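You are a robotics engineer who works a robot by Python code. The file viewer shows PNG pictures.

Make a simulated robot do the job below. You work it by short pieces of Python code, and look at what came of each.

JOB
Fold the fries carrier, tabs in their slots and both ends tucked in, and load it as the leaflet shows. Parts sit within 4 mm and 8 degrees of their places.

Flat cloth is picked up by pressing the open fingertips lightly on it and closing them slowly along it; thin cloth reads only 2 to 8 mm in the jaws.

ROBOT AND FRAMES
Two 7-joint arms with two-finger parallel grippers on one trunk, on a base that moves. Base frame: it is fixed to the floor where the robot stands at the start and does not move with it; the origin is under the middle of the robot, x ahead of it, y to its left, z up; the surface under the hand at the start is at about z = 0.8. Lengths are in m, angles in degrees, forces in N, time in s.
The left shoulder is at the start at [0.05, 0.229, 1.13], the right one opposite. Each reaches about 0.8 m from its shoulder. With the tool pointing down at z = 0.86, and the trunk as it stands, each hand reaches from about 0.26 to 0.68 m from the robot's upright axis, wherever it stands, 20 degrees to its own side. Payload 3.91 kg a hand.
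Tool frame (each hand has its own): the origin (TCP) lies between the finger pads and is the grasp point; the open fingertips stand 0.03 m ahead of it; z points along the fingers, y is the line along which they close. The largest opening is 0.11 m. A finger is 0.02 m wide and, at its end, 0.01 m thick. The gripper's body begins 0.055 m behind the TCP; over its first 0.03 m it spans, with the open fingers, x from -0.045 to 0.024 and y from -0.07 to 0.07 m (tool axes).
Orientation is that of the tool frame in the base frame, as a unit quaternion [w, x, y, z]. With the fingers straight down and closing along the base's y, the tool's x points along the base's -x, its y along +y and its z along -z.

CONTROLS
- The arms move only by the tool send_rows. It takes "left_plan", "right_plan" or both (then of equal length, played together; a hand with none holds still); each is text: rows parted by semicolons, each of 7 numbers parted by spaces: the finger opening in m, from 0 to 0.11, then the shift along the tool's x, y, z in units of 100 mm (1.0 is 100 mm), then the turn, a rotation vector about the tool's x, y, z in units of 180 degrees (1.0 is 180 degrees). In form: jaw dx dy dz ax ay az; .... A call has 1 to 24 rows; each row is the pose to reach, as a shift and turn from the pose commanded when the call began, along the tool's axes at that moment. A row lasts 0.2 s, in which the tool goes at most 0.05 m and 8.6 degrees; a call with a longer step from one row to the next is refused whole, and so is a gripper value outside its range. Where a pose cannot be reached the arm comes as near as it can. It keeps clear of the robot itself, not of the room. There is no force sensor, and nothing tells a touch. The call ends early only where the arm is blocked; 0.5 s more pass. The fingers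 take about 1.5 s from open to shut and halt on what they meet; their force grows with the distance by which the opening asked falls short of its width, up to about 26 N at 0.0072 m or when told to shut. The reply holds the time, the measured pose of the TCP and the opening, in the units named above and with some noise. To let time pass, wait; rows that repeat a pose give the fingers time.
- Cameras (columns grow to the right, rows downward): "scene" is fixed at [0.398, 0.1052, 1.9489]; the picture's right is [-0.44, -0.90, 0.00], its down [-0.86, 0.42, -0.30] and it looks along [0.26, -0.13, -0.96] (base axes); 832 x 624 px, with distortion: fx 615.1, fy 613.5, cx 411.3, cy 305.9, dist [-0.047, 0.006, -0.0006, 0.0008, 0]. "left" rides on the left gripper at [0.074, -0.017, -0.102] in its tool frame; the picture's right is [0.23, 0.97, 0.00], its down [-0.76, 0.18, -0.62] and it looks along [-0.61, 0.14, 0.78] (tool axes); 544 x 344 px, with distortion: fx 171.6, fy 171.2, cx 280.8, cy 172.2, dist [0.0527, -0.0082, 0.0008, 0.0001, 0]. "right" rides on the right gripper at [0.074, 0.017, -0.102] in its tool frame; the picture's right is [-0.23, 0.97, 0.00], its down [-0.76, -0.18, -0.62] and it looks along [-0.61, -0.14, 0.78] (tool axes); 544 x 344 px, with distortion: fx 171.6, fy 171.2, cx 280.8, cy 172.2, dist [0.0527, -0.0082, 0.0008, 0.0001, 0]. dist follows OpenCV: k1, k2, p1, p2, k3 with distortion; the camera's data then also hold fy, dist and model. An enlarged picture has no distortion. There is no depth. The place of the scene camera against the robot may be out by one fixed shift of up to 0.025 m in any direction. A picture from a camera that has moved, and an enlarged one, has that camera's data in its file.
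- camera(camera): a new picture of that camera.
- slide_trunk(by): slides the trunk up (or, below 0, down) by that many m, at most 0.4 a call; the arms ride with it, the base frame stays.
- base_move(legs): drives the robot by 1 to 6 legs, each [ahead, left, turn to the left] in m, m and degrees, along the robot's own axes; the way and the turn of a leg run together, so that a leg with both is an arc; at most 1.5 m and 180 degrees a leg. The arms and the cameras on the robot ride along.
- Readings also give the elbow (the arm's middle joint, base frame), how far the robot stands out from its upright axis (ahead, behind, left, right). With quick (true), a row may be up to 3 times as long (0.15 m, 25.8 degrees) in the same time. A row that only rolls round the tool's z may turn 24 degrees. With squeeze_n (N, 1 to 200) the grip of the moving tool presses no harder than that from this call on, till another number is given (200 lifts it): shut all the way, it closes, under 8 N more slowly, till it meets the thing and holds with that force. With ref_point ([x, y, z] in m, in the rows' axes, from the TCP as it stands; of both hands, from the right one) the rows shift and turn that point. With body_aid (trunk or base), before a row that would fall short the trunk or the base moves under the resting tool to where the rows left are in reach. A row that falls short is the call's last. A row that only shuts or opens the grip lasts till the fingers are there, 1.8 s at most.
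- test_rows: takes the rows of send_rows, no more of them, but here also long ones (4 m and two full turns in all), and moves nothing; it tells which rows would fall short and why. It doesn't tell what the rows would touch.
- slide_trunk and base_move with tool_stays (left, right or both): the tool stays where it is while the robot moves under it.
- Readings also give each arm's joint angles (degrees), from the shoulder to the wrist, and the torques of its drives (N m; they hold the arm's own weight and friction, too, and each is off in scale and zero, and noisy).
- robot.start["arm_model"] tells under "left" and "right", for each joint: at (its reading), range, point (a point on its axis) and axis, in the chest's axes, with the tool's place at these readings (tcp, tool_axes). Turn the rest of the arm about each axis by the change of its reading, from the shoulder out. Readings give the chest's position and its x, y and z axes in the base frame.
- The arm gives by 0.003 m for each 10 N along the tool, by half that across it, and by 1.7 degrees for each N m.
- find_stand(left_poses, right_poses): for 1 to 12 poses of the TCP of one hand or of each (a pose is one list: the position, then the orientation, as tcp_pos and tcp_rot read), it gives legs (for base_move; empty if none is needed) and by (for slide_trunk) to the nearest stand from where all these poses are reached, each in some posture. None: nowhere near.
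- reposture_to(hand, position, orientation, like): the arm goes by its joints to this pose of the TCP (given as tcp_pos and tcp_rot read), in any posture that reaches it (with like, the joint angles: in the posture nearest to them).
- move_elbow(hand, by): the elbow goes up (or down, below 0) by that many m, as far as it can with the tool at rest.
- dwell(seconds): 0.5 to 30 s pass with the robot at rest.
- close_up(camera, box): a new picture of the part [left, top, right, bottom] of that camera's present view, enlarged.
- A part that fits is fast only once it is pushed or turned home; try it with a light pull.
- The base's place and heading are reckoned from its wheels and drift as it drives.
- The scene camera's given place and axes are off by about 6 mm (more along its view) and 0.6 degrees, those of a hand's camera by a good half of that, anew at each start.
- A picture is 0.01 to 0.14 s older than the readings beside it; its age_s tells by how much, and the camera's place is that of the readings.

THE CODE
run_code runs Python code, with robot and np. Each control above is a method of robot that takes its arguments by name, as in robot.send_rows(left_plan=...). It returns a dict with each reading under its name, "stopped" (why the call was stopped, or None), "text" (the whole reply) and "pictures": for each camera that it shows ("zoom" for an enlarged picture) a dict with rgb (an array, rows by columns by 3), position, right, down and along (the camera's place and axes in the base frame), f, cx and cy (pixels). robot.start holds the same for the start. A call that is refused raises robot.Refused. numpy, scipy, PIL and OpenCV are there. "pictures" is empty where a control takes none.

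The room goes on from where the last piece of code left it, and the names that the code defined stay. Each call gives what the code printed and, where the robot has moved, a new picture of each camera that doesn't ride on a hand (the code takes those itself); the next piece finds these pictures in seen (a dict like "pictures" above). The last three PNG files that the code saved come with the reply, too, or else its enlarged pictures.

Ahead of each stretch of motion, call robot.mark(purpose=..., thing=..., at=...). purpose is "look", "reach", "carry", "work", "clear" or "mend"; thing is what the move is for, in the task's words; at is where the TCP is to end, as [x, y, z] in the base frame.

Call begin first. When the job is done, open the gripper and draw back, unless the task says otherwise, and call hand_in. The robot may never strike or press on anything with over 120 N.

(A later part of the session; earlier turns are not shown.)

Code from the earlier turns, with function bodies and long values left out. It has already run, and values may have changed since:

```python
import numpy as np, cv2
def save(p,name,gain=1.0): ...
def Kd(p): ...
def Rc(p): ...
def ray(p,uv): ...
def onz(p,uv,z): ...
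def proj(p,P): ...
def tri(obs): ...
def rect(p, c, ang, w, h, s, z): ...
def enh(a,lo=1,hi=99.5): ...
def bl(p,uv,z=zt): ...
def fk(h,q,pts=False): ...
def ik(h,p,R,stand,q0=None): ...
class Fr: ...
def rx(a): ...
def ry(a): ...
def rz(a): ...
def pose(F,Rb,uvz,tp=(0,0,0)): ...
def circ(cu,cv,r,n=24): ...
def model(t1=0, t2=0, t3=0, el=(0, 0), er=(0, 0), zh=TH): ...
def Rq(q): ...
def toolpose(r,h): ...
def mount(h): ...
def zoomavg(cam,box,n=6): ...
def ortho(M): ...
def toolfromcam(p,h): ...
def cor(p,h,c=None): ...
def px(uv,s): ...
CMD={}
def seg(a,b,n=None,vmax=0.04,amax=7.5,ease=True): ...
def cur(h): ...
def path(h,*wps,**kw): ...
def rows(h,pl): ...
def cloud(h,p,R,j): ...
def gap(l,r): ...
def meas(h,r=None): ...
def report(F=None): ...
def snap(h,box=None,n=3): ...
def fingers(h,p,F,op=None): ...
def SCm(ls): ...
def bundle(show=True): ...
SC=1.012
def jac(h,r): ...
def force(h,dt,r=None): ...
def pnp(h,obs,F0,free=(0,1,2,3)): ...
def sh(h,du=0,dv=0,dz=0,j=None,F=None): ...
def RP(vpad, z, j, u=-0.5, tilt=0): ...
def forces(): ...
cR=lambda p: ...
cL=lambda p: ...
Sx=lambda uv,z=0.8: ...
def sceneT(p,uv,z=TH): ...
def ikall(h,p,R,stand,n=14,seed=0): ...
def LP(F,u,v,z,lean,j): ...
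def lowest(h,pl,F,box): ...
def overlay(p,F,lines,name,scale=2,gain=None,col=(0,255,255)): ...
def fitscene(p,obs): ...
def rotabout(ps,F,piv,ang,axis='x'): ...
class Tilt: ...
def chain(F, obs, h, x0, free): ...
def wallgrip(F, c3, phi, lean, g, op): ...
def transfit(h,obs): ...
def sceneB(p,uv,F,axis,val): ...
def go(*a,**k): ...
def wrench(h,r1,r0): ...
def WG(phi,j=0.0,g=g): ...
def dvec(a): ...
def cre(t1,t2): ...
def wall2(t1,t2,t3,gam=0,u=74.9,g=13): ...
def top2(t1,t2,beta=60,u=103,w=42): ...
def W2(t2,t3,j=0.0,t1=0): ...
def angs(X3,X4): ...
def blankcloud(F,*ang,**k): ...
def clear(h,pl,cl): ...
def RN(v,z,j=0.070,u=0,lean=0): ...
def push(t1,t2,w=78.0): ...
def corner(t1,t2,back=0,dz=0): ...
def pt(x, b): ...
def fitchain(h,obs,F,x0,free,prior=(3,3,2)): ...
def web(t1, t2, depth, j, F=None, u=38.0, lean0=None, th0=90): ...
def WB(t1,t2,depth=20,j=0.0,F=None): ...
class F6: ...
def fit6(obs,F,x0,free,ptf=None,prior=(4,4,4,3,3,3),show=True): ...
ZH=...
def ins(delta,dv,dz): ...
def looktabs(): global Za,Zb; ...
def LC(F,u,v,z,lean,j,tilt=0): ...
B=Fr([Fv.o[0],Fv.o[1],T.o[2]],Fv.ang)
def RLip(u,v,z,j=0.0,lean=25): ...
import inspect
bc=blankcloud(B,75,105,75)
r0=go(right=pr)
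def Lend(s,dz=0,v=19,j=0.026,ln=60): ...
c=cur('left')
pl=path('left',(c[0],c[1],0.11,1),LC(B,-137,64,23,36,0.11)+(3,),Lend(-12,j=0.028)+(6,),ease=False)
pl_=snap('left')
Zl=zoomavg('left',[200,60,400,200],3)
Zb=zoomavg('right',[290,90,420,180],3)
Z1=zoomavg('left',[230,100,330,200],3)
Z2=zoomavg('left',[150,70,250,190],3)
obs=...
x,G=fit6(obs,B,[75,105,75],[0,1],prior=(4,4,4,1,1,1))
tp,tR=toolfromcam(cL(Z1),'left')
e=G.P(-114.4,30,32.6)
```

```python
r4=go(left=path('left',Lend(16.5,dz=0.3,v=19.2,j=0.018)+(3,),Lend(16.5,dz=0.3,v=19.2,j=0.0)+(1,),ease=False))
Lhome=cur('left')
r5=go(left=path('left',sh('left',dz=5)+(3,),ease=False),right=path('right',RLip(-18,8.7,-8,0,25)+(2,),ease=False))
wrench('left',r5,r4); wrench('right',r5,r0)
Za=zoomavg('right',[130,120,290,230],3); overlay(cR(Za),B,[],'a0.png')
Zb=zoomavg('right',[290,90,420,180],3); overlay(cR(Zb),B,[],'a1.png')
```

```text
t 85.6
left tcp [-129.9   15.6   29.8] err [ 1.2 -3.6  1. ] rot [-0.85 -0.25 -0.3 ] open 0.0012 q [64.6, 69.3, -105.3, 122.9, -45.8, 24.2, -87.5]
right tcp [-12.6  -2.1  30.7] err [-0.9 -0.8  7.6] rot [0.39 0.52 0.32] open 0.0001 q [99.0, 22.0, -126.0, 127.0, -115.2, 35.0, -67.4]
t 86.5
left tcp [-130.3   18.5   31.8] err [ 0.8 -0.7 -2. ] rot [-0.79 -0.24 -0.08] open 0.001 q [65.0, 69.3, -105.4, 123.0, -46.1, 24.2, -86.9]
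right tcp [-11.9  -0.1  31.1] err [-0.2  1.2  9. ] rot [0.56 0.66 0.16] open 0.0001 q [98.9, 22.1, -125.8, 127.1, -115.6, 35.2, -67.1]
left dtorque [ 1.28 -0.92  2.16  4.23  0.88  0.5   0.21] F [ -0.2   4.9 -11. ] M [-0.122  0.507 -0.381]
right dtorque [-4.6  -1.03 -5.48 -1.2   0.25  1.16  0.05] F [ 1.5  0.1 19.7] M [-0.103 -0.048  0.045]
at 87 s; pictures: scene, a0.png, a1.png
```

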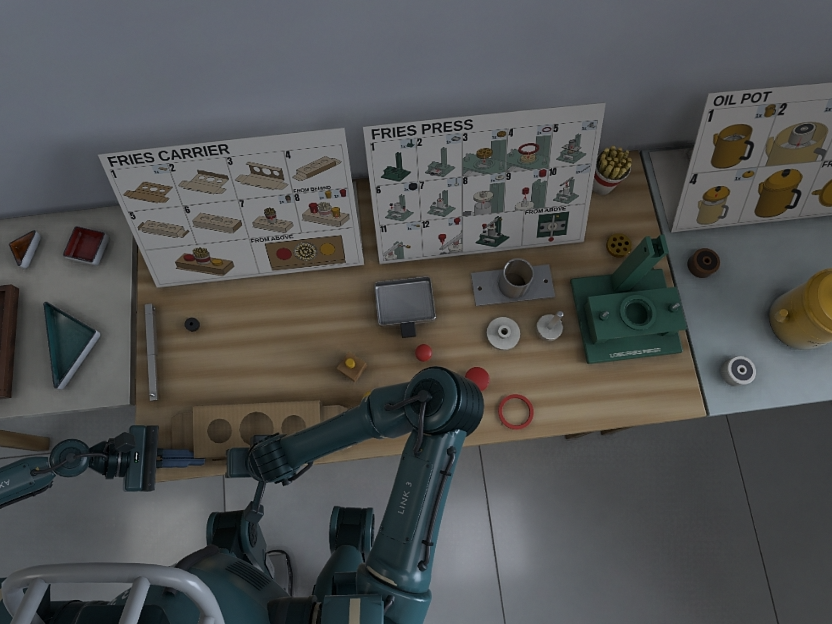

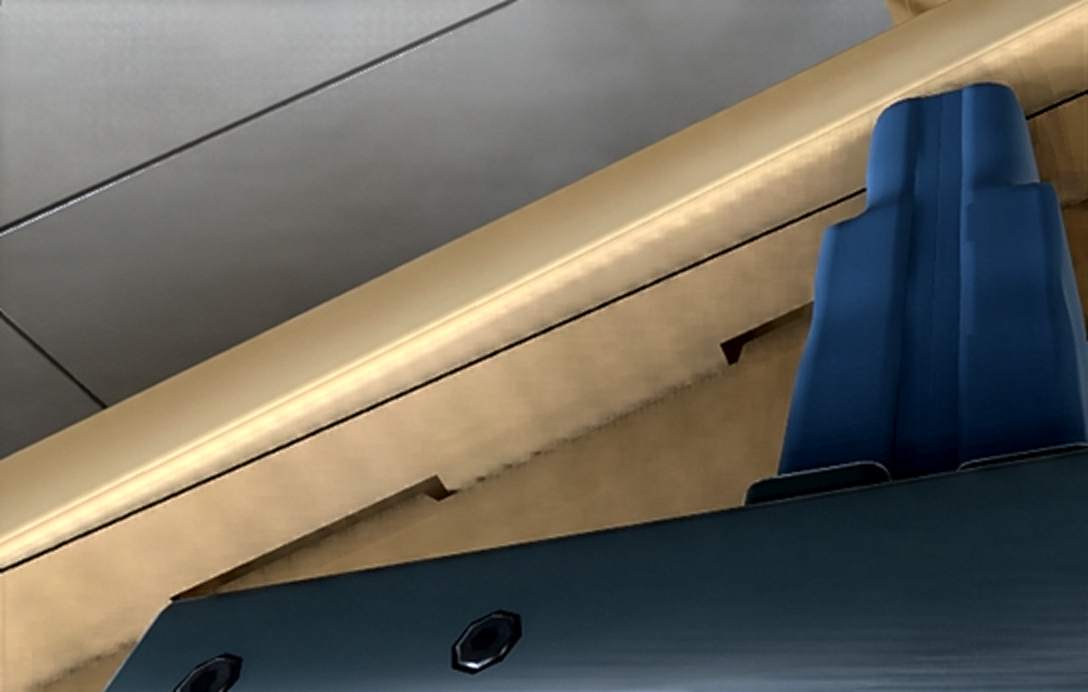

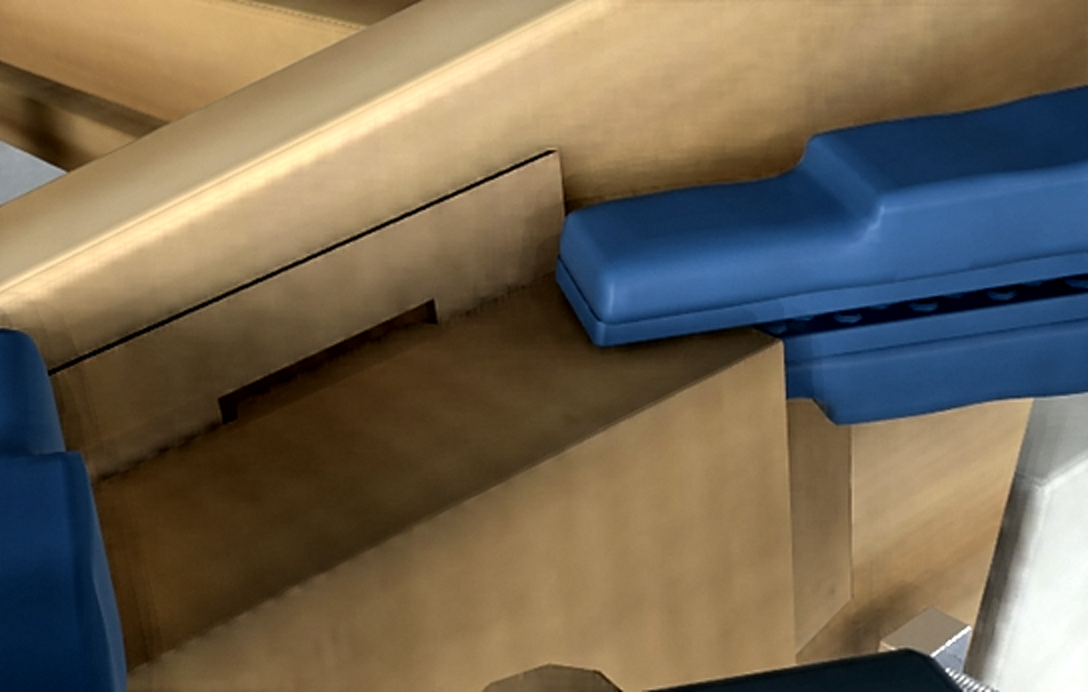

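```python
pr_=snap('right'); overlay(cR(pr_),B,[],'r.png')
Z1=zoomavg('left',[150,60,350,200],3); overlay(cL(Z1),B,[],'a0.png',scale=2)
Z2=zoomavg('right',[290,90,430,200],3); overlay(cR(Z2),B,[],'a1.png')
```

```text
at 87 s; pictures: r.png, a0.png, a1.png
```

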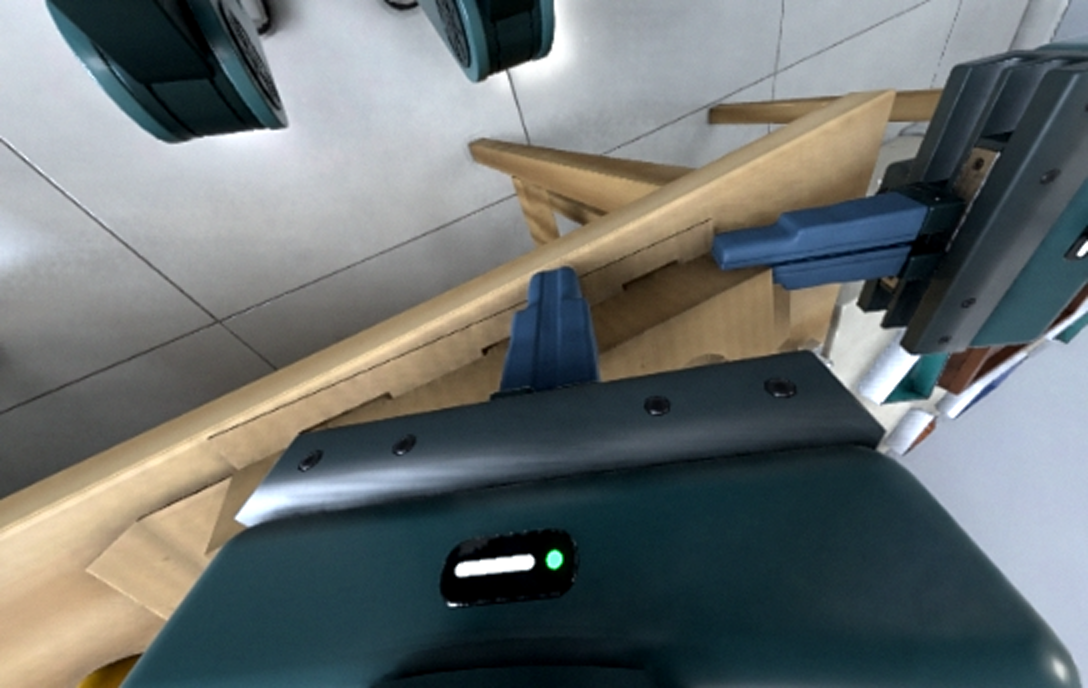

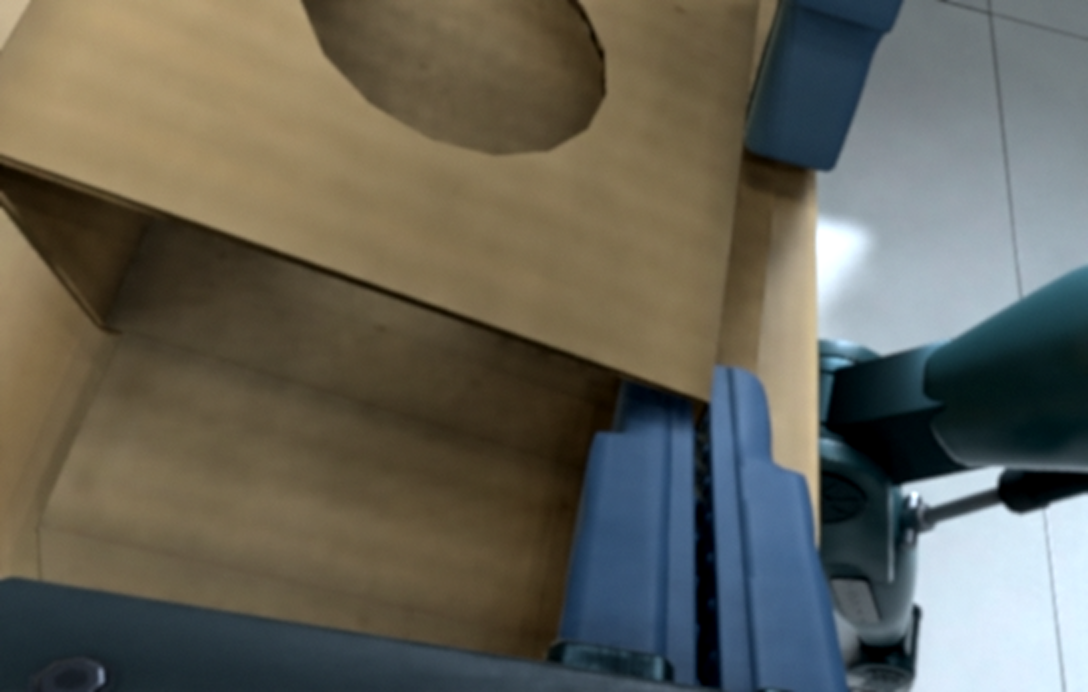

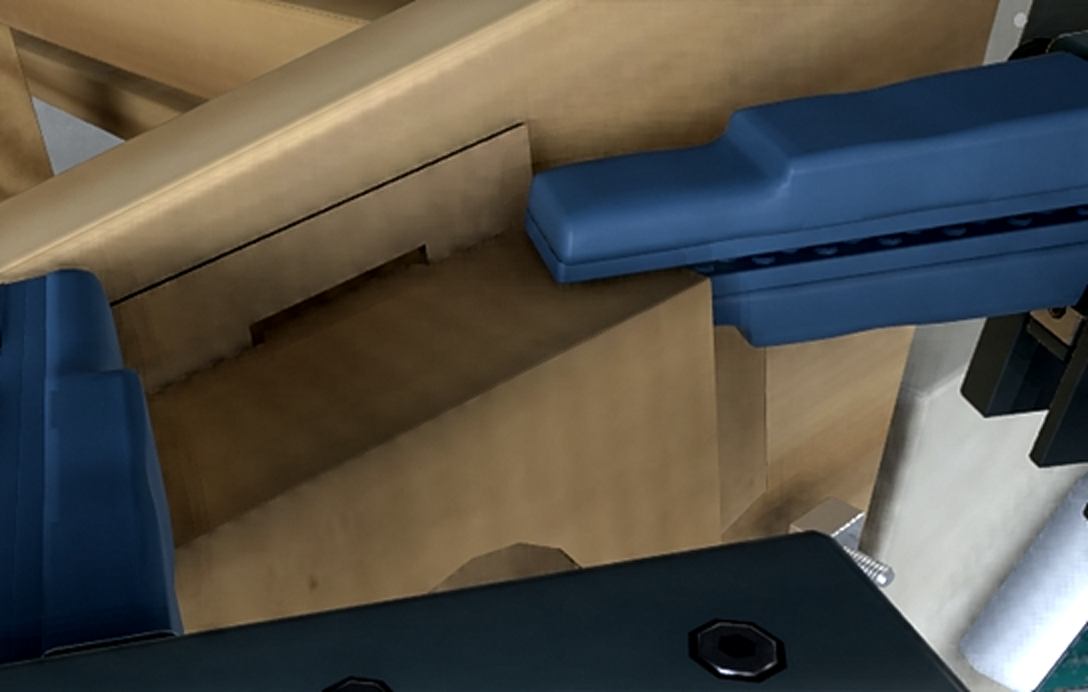

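```python
pr_['cam']='right'
obsR=[(Z2,px((524,126),2),(0,-113,0)),(Z2,px((425,245),2),(0,-91,11.6)),(Z2,px((251,323),2),(0,-57,11.6)),(Z2,px((710,279),2),(2,-113,90.4)),
      (pr_,px((208,438),2),(0,113,0)),(pr_,px((139,520),2),(0,144,16.6)),(pr_,px((86,569),2),(0,164,24.6)),(pr_,px((206,553),2),(2,113,90.4))]
obsL=[(Z1,px((709,402),2),(2,-113,90.4)),(Z1,px((104,329),2),(0,-113,104.5)),(Z1,px((120,335),2),(0,-113.2,101.3)),(Z1,px((39,524),2),(0,-144,101.3))]
x,G=fit6(obsR+obsL,B,[75,105,75],[0,1],prior=(4,4,4,15,3,3)); print(x)
overlay(cL(Z1),G,SCm(model(x[0],x[1],180-x[1],zh=0.8)),'a0.png',scale=2)
overlay(cR(pr_),G,SCm(model(x[0],x[1],180-x[1],zh=0.8)),'r.png')
```

```text
res [ 0.3 -0.6  0.5 -0.7 -0.4  0.6 -1.  -1.3  0.1  1.6 -0.7 -0.6  0.  -1.6  0.2  1.1 -0.4  0.9 -1.7 -0.7 -0.1 -0.2 -1.1  0.4 -0.2  0.2 -0.1  0.8 -0.1
 -0.2] 
sd [0.2  0.13 0.21 0.48 0.11 0.08 0.64 0.66] 
shift [-0.7  0.8 -0.6 11.5 -0.4 -0.5]
[ 77.5012 102.9157  75.    ]
at 87 s; pictures: a0.png, r.png
```

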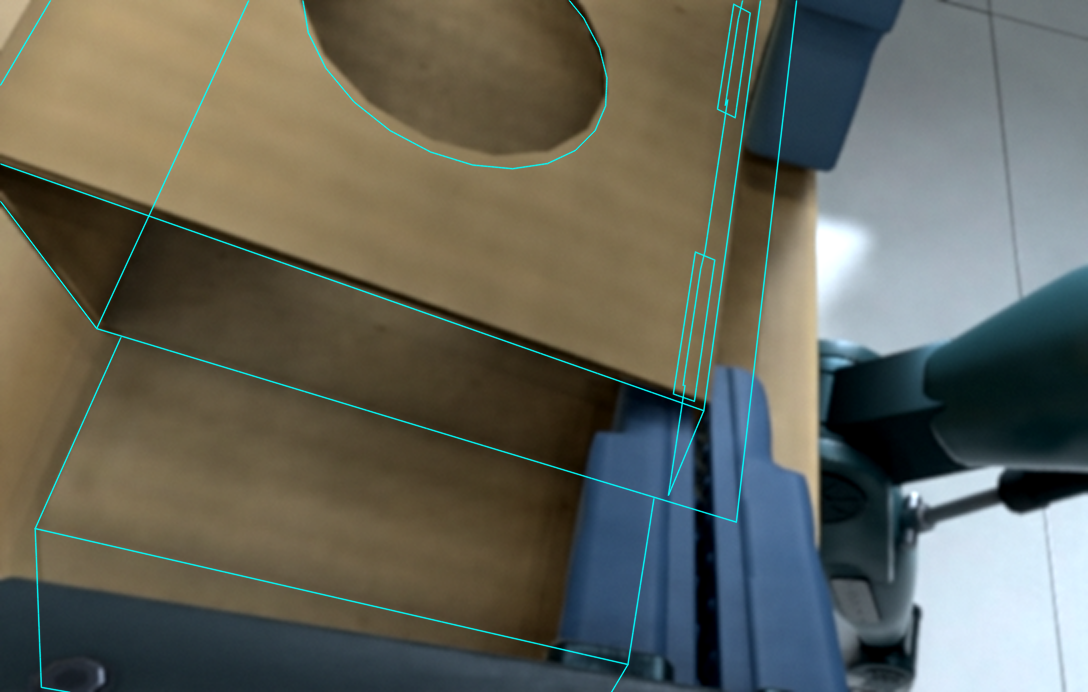

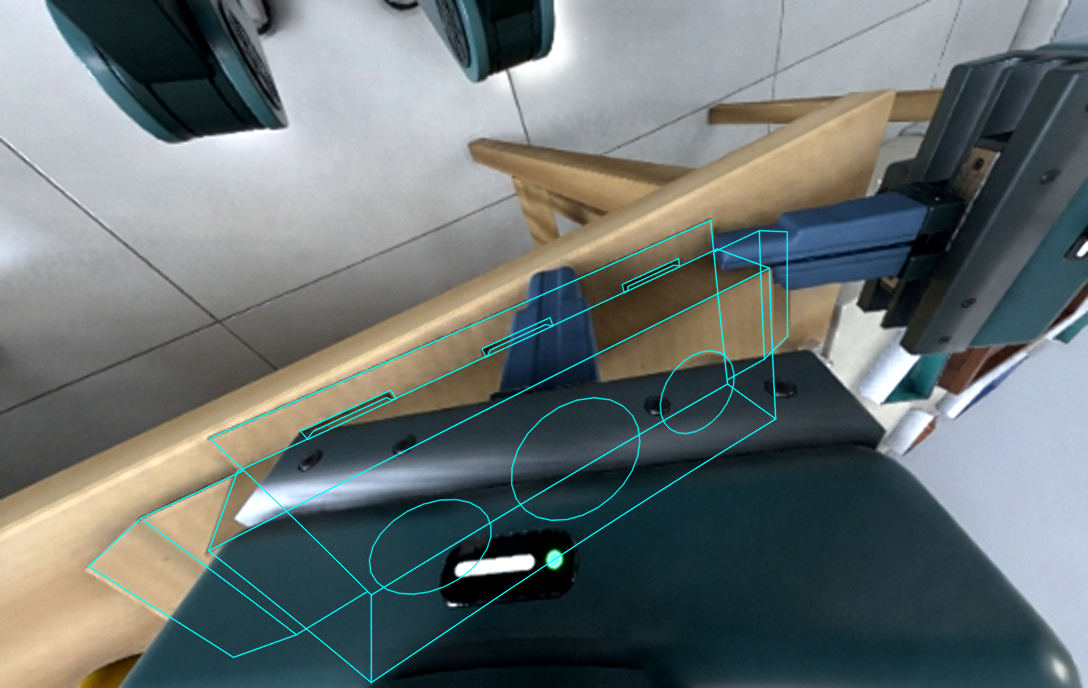

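```python
r6=go(left=path('left',sh('left',dz=4)+(4,),ease=False),right=path('right',RLip(-18,8.7,-14.5,0,25)+(3,),ease=False))
wrench('left',r6,r4); wrench('right',r6,r0)
Za=zoomavg('right',[130,120,290,230],3); overlay(cR(Za),B,[],'a0.png')
Zb=zoomavg('right',[290,90,420,180],3); overlay(cR(Zb),B,[],'a1.png')
```

```text
t 87.8
left tcp [-131.2   19.7   39.3] err [-0.1  0.5  1.5] rot [ 0.   -0.23  0.2 ] open 0.0009 q [65.9, 69.9, -105.4, 123.8, -46.9, 23.9, -85.9]
right tcp [-11.8   0.2  30.7] err [-0.1  1.5 15.1] rot [0.65 1.05 0.35] open 0.0001 q [98.6, 22.4, -125.9, 127.0, -116.0, 34.9, -67.3]
left dtorque [-1.14 -0.34 -2.1   5.33  0.57  1.79  0.37] F [ -0.8  14.9 -11.3] M [-0.006 -2.481 -1.136]
right dtorque [ -9.43  -2.49 -10.95  -1.37   0.72   2.11  -0.01] F [ 2.6  1.5 37.7] M [ 0.093  0.015 -0.221]
at 88 s; pictures: scene, a0.png, a1.png
```

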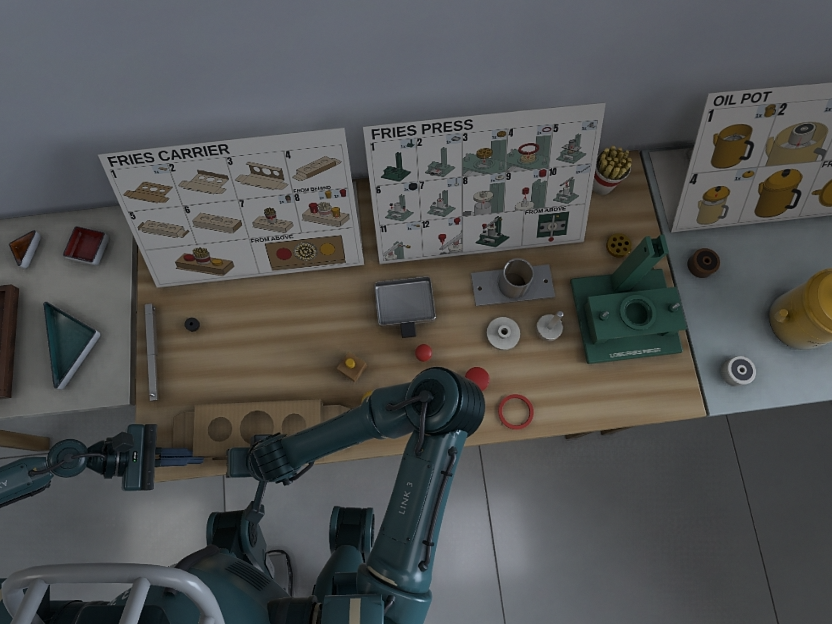

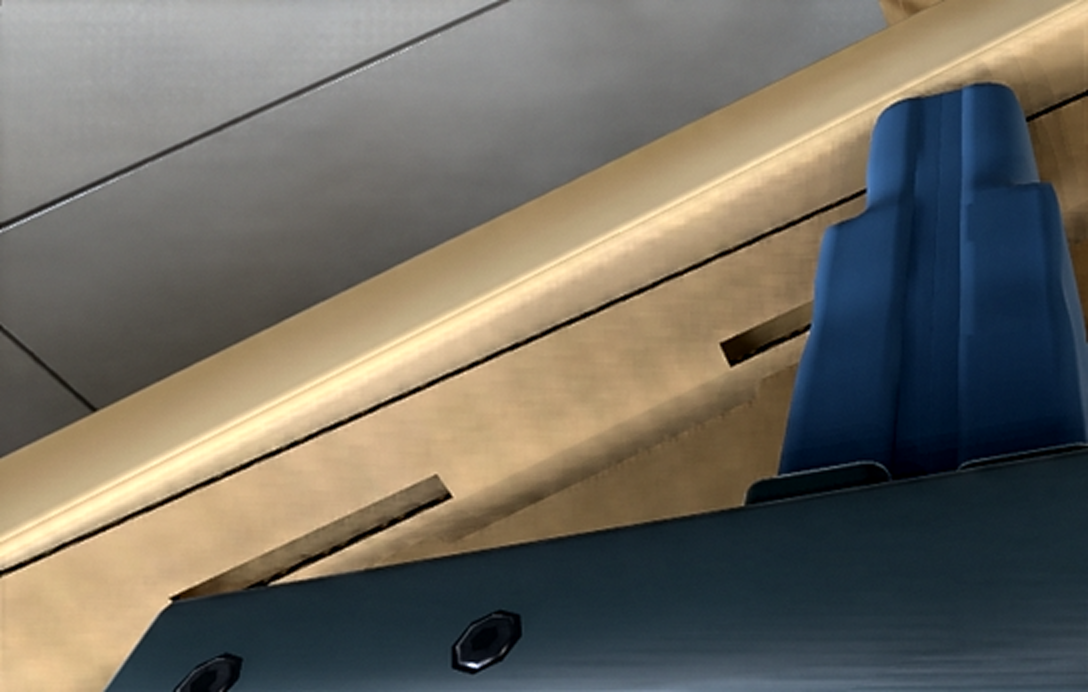

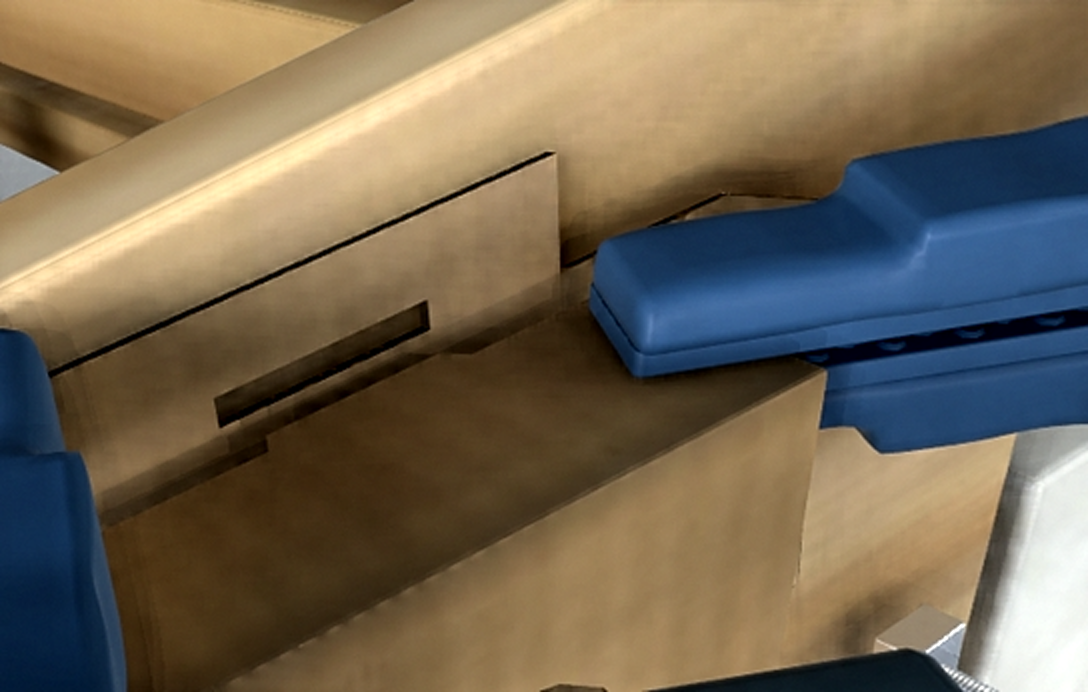

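```python
pr_=snap('right'); pr_['cam']='right'; overlay(cR(pr_),B,[],'r.png')
Z1=zoomavg('left',[130,50,330,200],3); overlay(cL(Z1),B,[],'a0.png',scale=2)
Z2=zoomavg('right',[300,100,400,165],3); overlay(cR(Z2),B,[],'a1.png',gain=1.5)
```

```text
at 88 s; pictures: r.png, a0.png, a1.png
```

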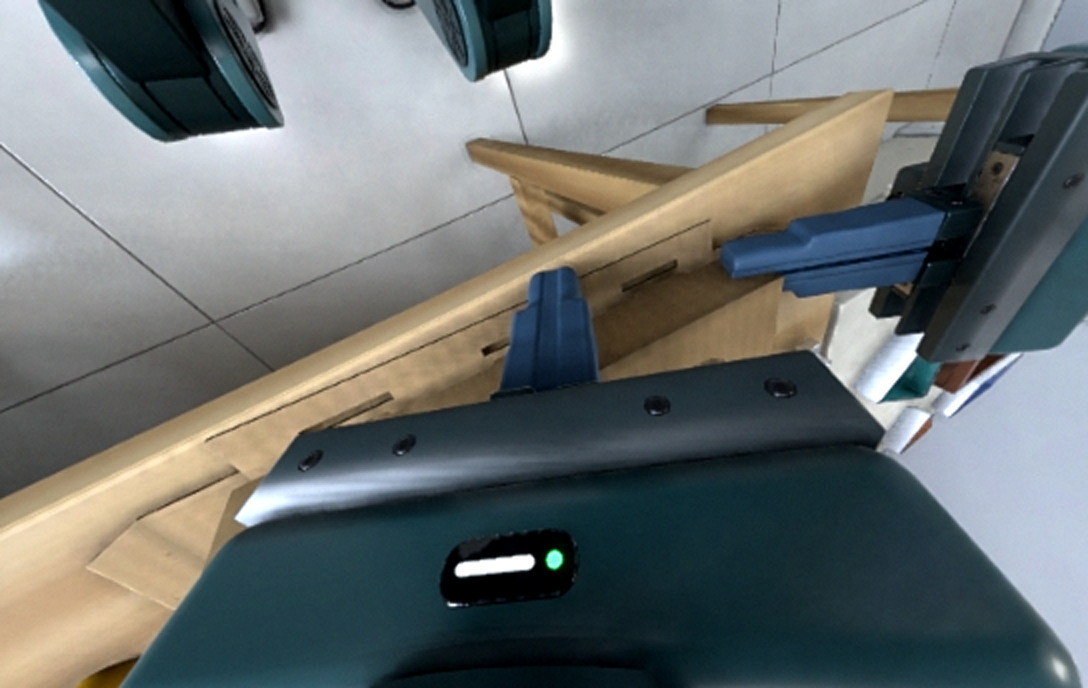

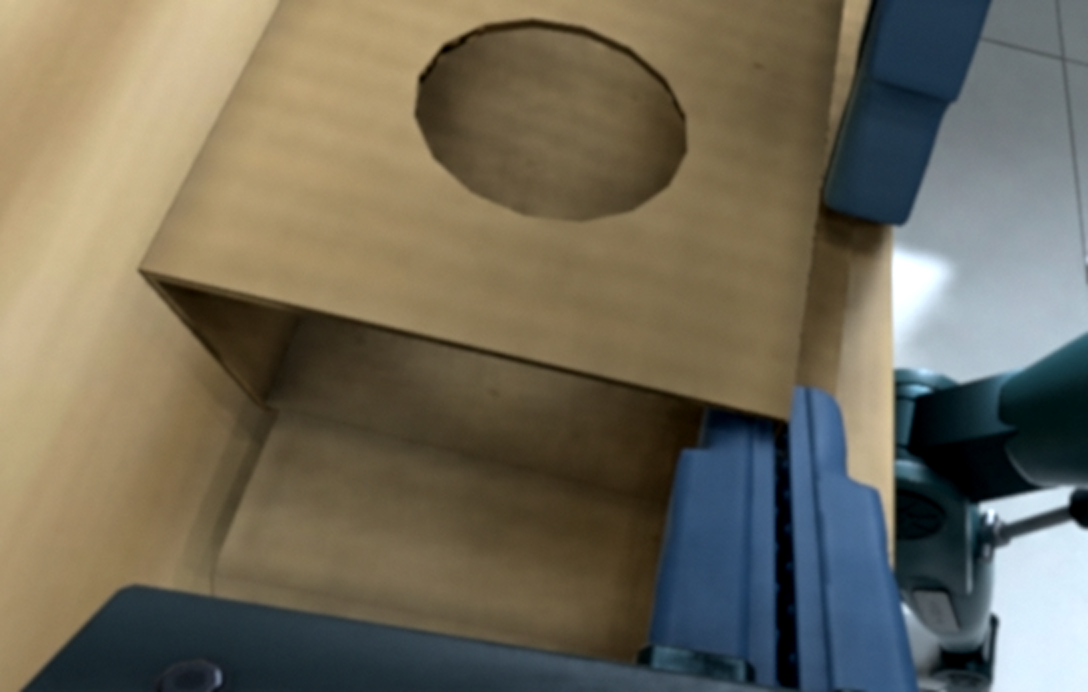

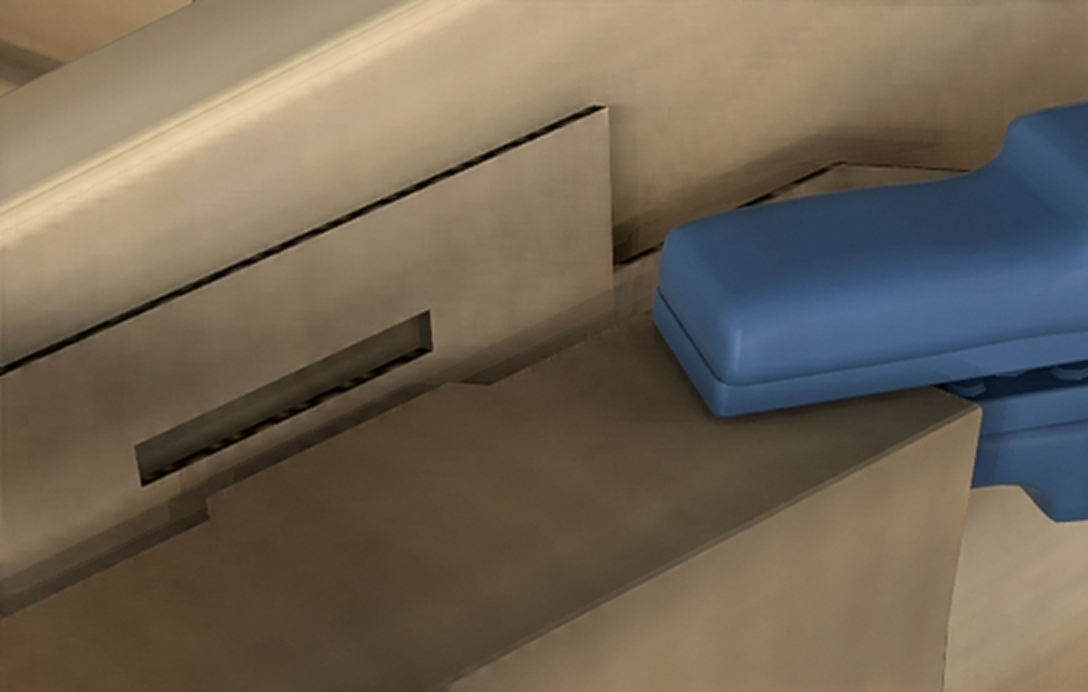

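```python
obsR=[(Z2,px((608,108),2),(0,-113,0)),(Z2,px((430,310),2),(0,-91,11.6)),(Z2,px((135,446),2),(0,-57,11.6)),(Z2,px((432,351),2),(0,-91,16)),(Z2,px((141,486),2),(0,-57,16)),
      (Z2,px((981,408),2),(2,-113,90.4)),(Z2,px((207,497),2),(3,-60,33.8)),(Z2,px((446,381),2),(3,-88,33.8)),(Z2,px((208,519),2),(3,-58,30.6)),(Z2,px((490,385),2),(3,-90,30.6)),(Z2,px((843,164),2),(0,-144,16.6)),
      (pr_,px((206,440),2),(0,113,0)),(pr_,px((138,520),2),(0,144,16.6)),(pr_,px((86,568),2),(0,164,24.6)),(pr_,px((233,491),2),(3,113,30.6))]
obsL=[(Z1,px((788,420),2),(2,-113,90.4)),(Z1,px((140,269),2),(2,-113,0)),(Z1,px((273,411),2),(0,-113.2,101.3)),(Z1,px((213,573),2),(0,-144,101.3))]
x,G=fit6(obsR+obsL,B,[78,98,90],[0,1,2],prior=(4,4,4,15,3,3)); print(x, x.sum())
print('tab tip in G',pt(x,(3,-74,33.8,1))/2+pt(x,(3,-74,33.8))/2)
print('tab tip in B',B.inv(G.P(*(pt(x,(3,-74,33.8,1))/2+pt(x,(3,-74,33.8))/2))),'slot centre in B',B.inv(G.P(-74,13.95,1.6)))
overlay(cL(Z1),G,SCm(model(*x,zh=0.8)),'a0.png',scale=2)
overlay(cR(Z2),G,SCm(model(*x,zh=0.8)),'a1.png',gain=1.5)
```

```text
res [-1.8  0.3  0.  -0.5  0.1 -0.5  0.6 -0.1  0.8  0.3 -1.   0.6  0.3  0.1  1.7  0.1  0.8  0.1  0.8 -0.2 -1.   0.7  0.   1.9 -0.4  0.2  0.1 -0.9  0.6
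 -1.   0.4  1.   1.1 -1.4  2.4 -0.9  0.6 -0.6 -0.2  0.2 -0.1  0.5 -0.1 -0.2] 
sd [0.15 0.11 0.18 0.4  0.08 0.06 0.67 0.67 0.66] 
shift [-0.9  0.7 -0.2  7.4 -0.3 -0.5]
[77.4321 98.0628 87.2421] 262.73692198628635
tab tip in G [-74.888   17.6705   7.4409]
tab tip in B [-75.7227  17.9647   9.0475] slot centre in B [-74.8312  15.0183   2.781 ]
at 88 s; pictures: a0.png, a1.png
```

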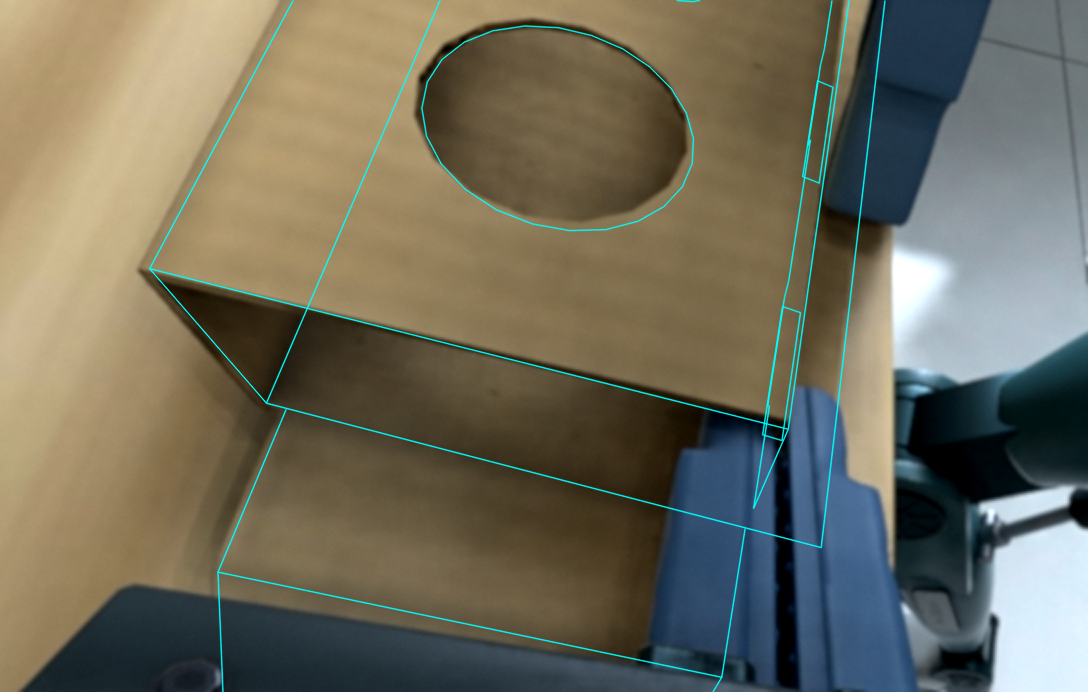

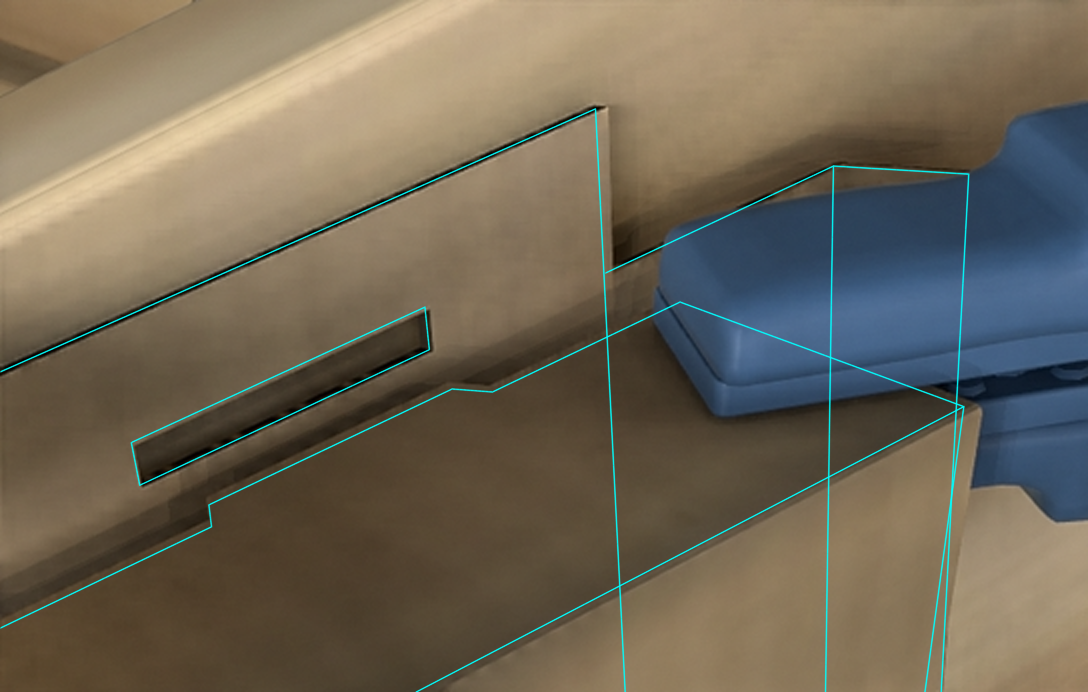

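```python
def wallT(F,x):
    a=np.cumsum(x); c=np.array([0,104.5*SC,ZH])+33.8*SC*dvec(a[0])+90.4*SC*dvec(a[1])
    return F.P(*c),F.M@rx(a[2])
def Lwall(F,x,ref):
    (o0,M0),(p,R,j)=ref; o1,M1=wallT(F,x); Q=M1@M0.T
    return (o1+Q@(p-o0),Q@R,j)
ref=(wallT(G,x),cur('left')); x_0=x.copy()
def Gphi(phi): return F6(G.P(0,0,0),G.M@rx(phi-7.4))
G0=Gphi(0)
xa=np.array([77.4,88,87.2]); xb=np.array([88.2,89,89.3])
pl=[Lwall(Gphi(7.4*(1-k)),x_0+(xa-x_0)*k,ref) for k in (0.12,0.37,0.63,0.88,1)]+[Lwall(G0,xa+(xb-xa)*k,ref) for k in (0.15,0.4,0.65,0.88,1)]
for p in pl: print(np.round(B.inv(p[0]),1),round(lowest('left',[p],B,(-500,-140,-200,300)),1))
print('tab',pt(xb,(3,-74,33.8,1))/2+pt(xb,(3,-74,33.8))/2, pt(np.array([90,90,90.]),(3,-74,33.8,1))/2+pt(np.array([90,90,90.]),(3,-74,33.8))/2)
for k in (0,0.5,1):
    xx=x_0+(xa-x_0)*k; F_=Gphi(7.4*(1-k)); print('tab in B',B.inv(F_.P(*pt(xx,(3,0,33.8)))),'top edge',B.inv(F_.P(*pt(xx,(3,0,0)))), 'clear R',clear('right',[RLip(-18,10,1.6,0,25)],blankcloud(F_,*xx)))
go(left=pl,test=True)
```

```text
[-131.1   19.6   39.4] 25.4
[-131.1   20.9   42.9] 23.6
[-131.1   22.6   46.4] 21.8
[-131.1   24.7   49.6] 20.1
[-131.1   25.8   51.2] 19.3
[-131.1   24.4   48.6] 19.1
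[-131.1   22.2   44.2] 18.6
[-131.1   20.2   39.8] 18.1
[-131.1   18.6   35.6] 17.7
[-131.1   17.8   33.3] 17.5
tab [-74.888   13.3646   5.3159] [-74.888   14.2692   0.8   ]
tab in B [-0.8463 16.4671  9.415 ] top edge [-1.0157 16.3913 43.6201] clear R [6.]
tab in B [-0.9008 14.5356 16.811 ] top edge [-1.0197 19.6748 50.6281] clear R [1.]
tab in B [-0.9405 14.3977 24.6035] top edge [-1.0061 24.6318 57.2421] clear R [1.]
rows 10 hand gap 0.067 4
every row is in reach
at 88 s; pictures: scene
```

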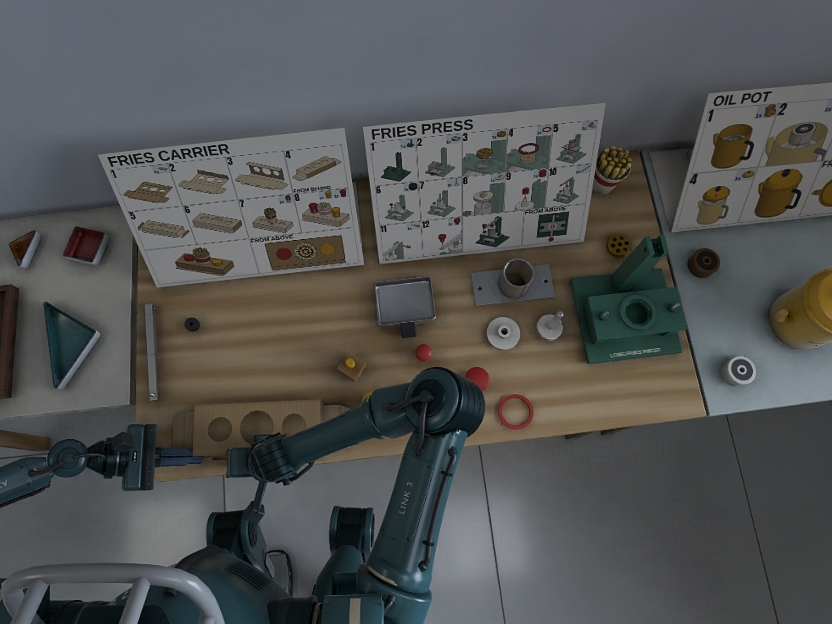

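```python
xa=np.array([77.4,88,89.5]); xb=np.array([88.3,89,90.5])
pl=[Lwall(Gphi(7.4*(1-k)),x_0+(xa-x_0)*k,ref) for k in (0.12,0.37,0.63,0.88,1)]+[Lwall(G0,xa+(xb-xa)*k,ref) for k in (0.15,0.4,0.65,0.88,1)]
robot.mark(purpose='mend',thing='fries carrier: square the walls, tabs over their slots',at=[float(v) for v in pl[-1][0]])
r7=go(left=pl,right=path('right',RLip(-18,8.7,-10,0,25)+(4,),ease=False))
pr_=snap('right'); pr_['cam']='right'; overlay(cR(pr_),B,[],'r.png')
Z1=zoomavg('left',[130,50,330,200],3); overlay(cL(Z1),B,[],'a0.png',scale=2)
Z2=zoomavg('right',[300,100,400,165],3); overlay(cR(Z2),B,[],'a1.png',gain=1.5)
```

```text
t 90.0
left tcp [-131.7   17.1   33.1] err [-0.6 -0.8 -0.1] rot [ 0.2  -0.24  0.11] open 0.0009 q [66.1, 69.2, -106.3, 122.8, -45.4, 24.6, -85.9]
right tcp [-11.9   0.3  30.8] err [-0.3  1.6 10.7] rot [0.43 0.89 0.28] open 0.0001 q [98.7, 22.3, -125.9, 127.0, -115.7, 34.9, -67.5]
at 90 s; pictures: scene, r.png, a0.png, a1.png
```

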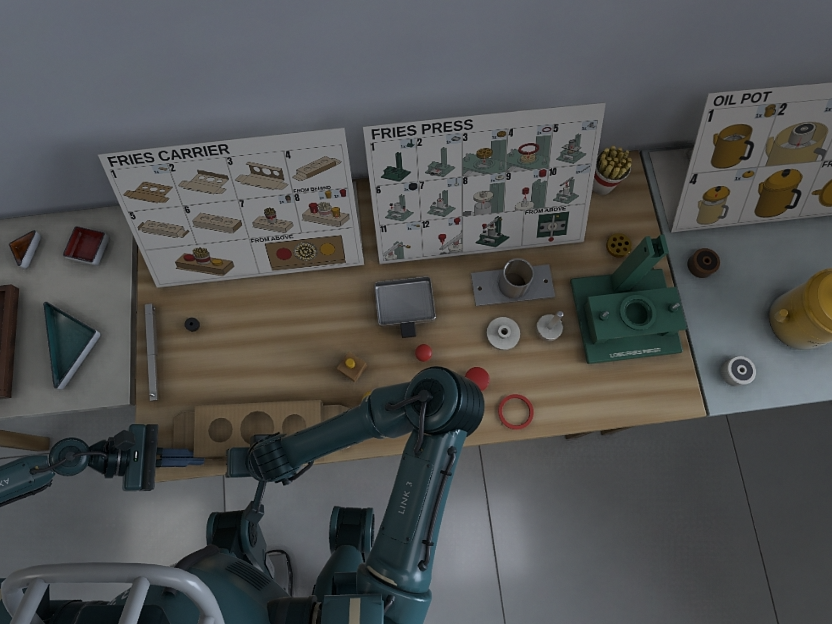

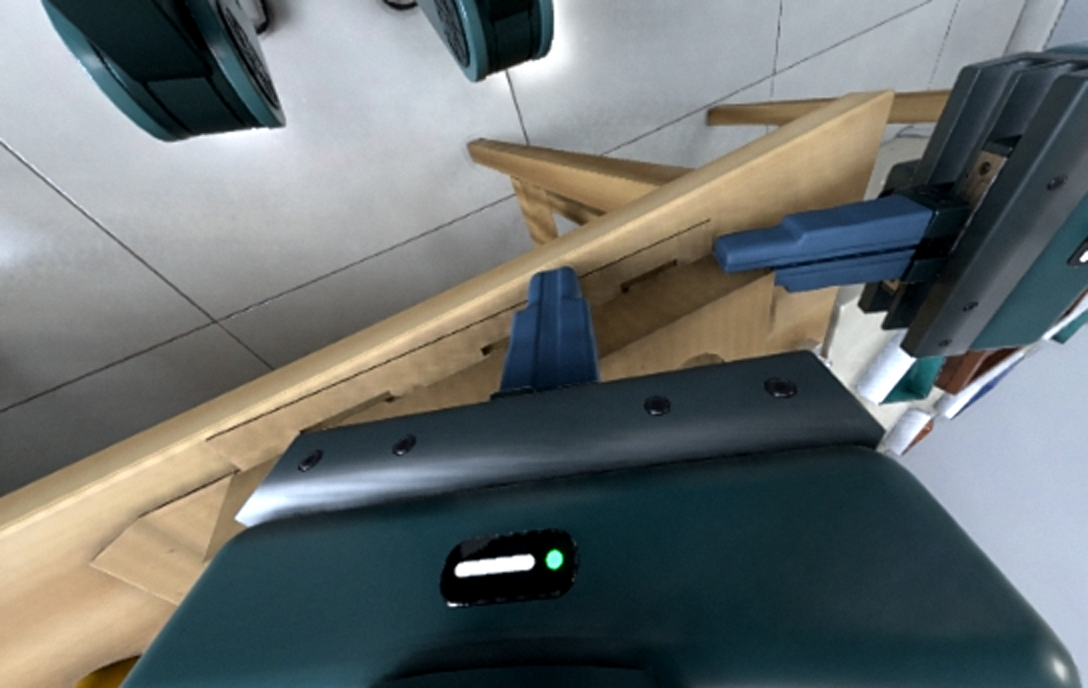

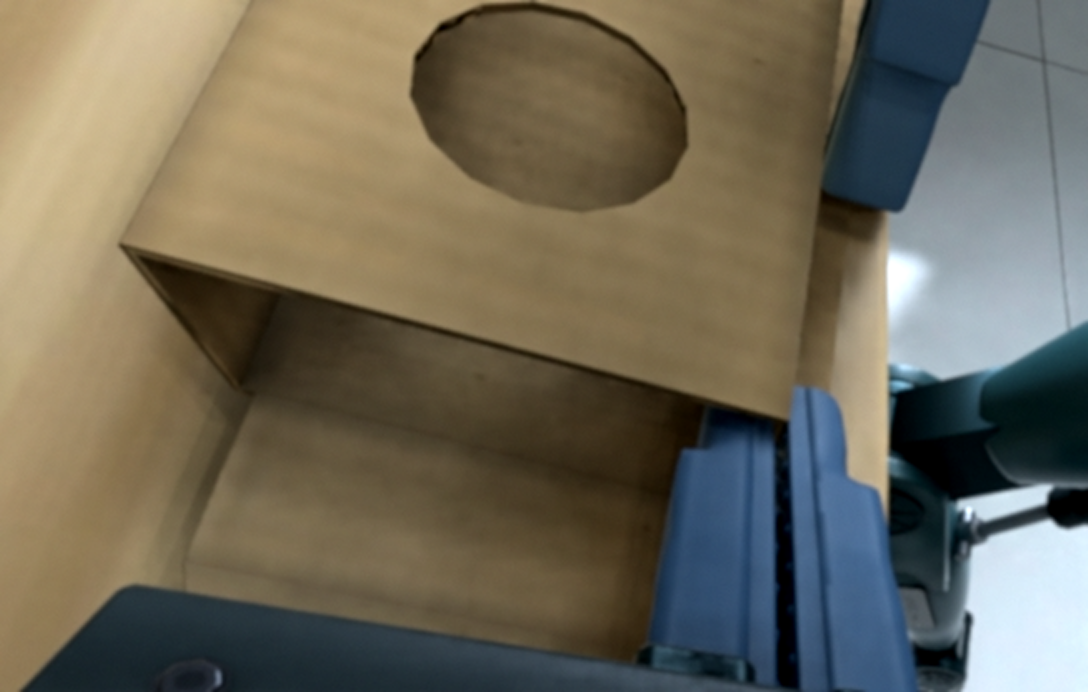

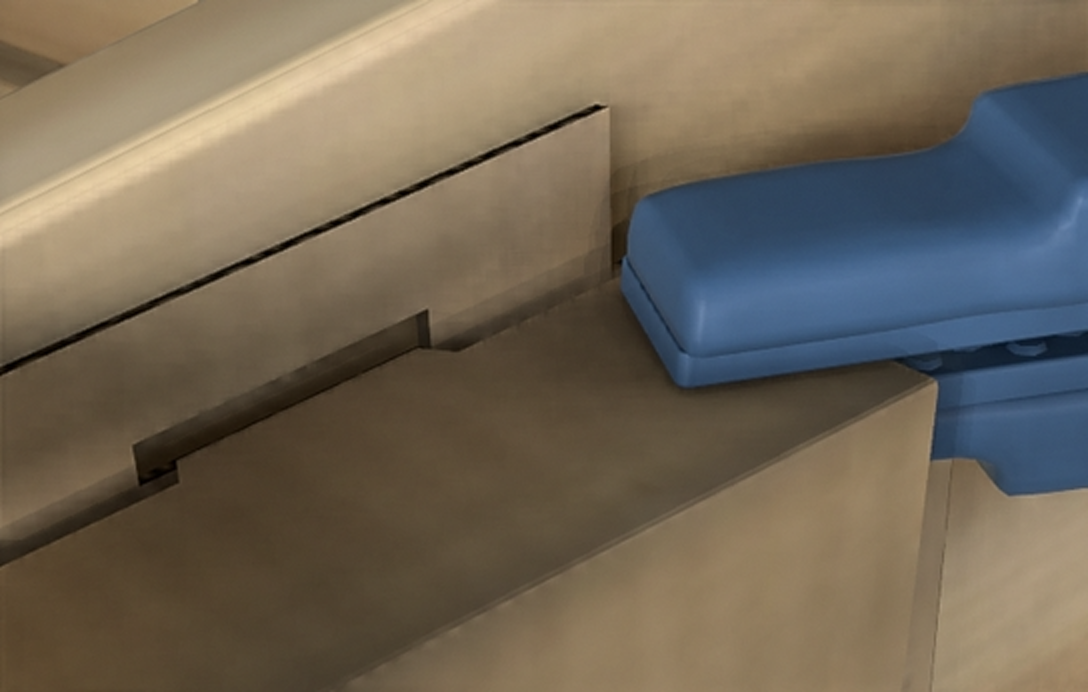

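```python
obsR=[(Z2,px((609,108),2),(0,-113,0)),(Z2,px((428,310),2),(0,-91,11.6)),(Z2,px((133,445),2),(0,-57,11.6)),(Z2,px((430,349),2),(0,-91,16)),(Z2,px((138,485),2),(0,-57,16)),
      (Z2,px((937,383),2),(2,-113,90.4)),(Z2,px((176,462),2),(3,-60,33.8)),(Z2,px((417,347),2),(3,-88,33.8)),(Z2,px((178,483),2),(3,-58,30.6)),(Z2,px((458,351),2),(3,-90,30.6)),
      (pr_,px((207,440),2),(0,113,0)),(pr_,px((141,517),2),(0,144,16.6)),(pr_,px((90,564),2),(0,164,24.6)),(pr_,px((233,476),2),(3,113,30.6)),(pr_,px((204,561),2),(2,113,90.4))]
obsL=[(Z1,px((788,420),2),(2,-113,90.4)),(Z1,px((121,244),2),(2,-113,0)),(Z1,px((252,394),2),(0,-113.2,101.3)),(Z1,px((186,562),2),(0,-144,101.3))]
x,G1=fit6(obsR+obsL,B,[88,89,90],[0,1,2],prior=(4,4,4,15,3,3)); print(x, x.sum())
tabc=lambda x:pt(x,(3,-74,33.8,1))/2+pt(x,(3,-74,33.8))/2
print('tab tip in G',tabc(x))
overlay(cL(Z1),G1,SCm(model(*x,zh=0.8)),'a0.png',scale=2)
overlay(cR(Z2),G1,SCm(model(*x,zh=0.8)),'a1.png',gain=1.5)
```

```text
res [-1.1  0.5  0.4 -0.4  0.2 -0.2  0.7  0.5  0.8  0.5 -1.4 -1.2 -0.1 -0.4  0.6  0.1 -0.  -0.2  0.3 -0.1 -0.3  0.8 -0.9  0.2  0.3 -1.9  0.8 -0.6  0.2
  1.7 -0.2  0.7  0.8 -0.5  0.4 -0.6 -0.9 -0.6 -0.4  0.2 -0.3  0.3 -0.1 -0.1] 
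sd [0.16 0.12 0.19 0.38 0.09 0.07 0.52 0.54 0.55] 
shift [-1.7  0.8 -1.3  5.2 -0.2 -0.3]
[82.7233 95.6246 85.4672] 263.8151298834667
tab tip in G [-74.888   14.9545   3.3611]
at 90 s; pictures: a0.png, a1.png
```

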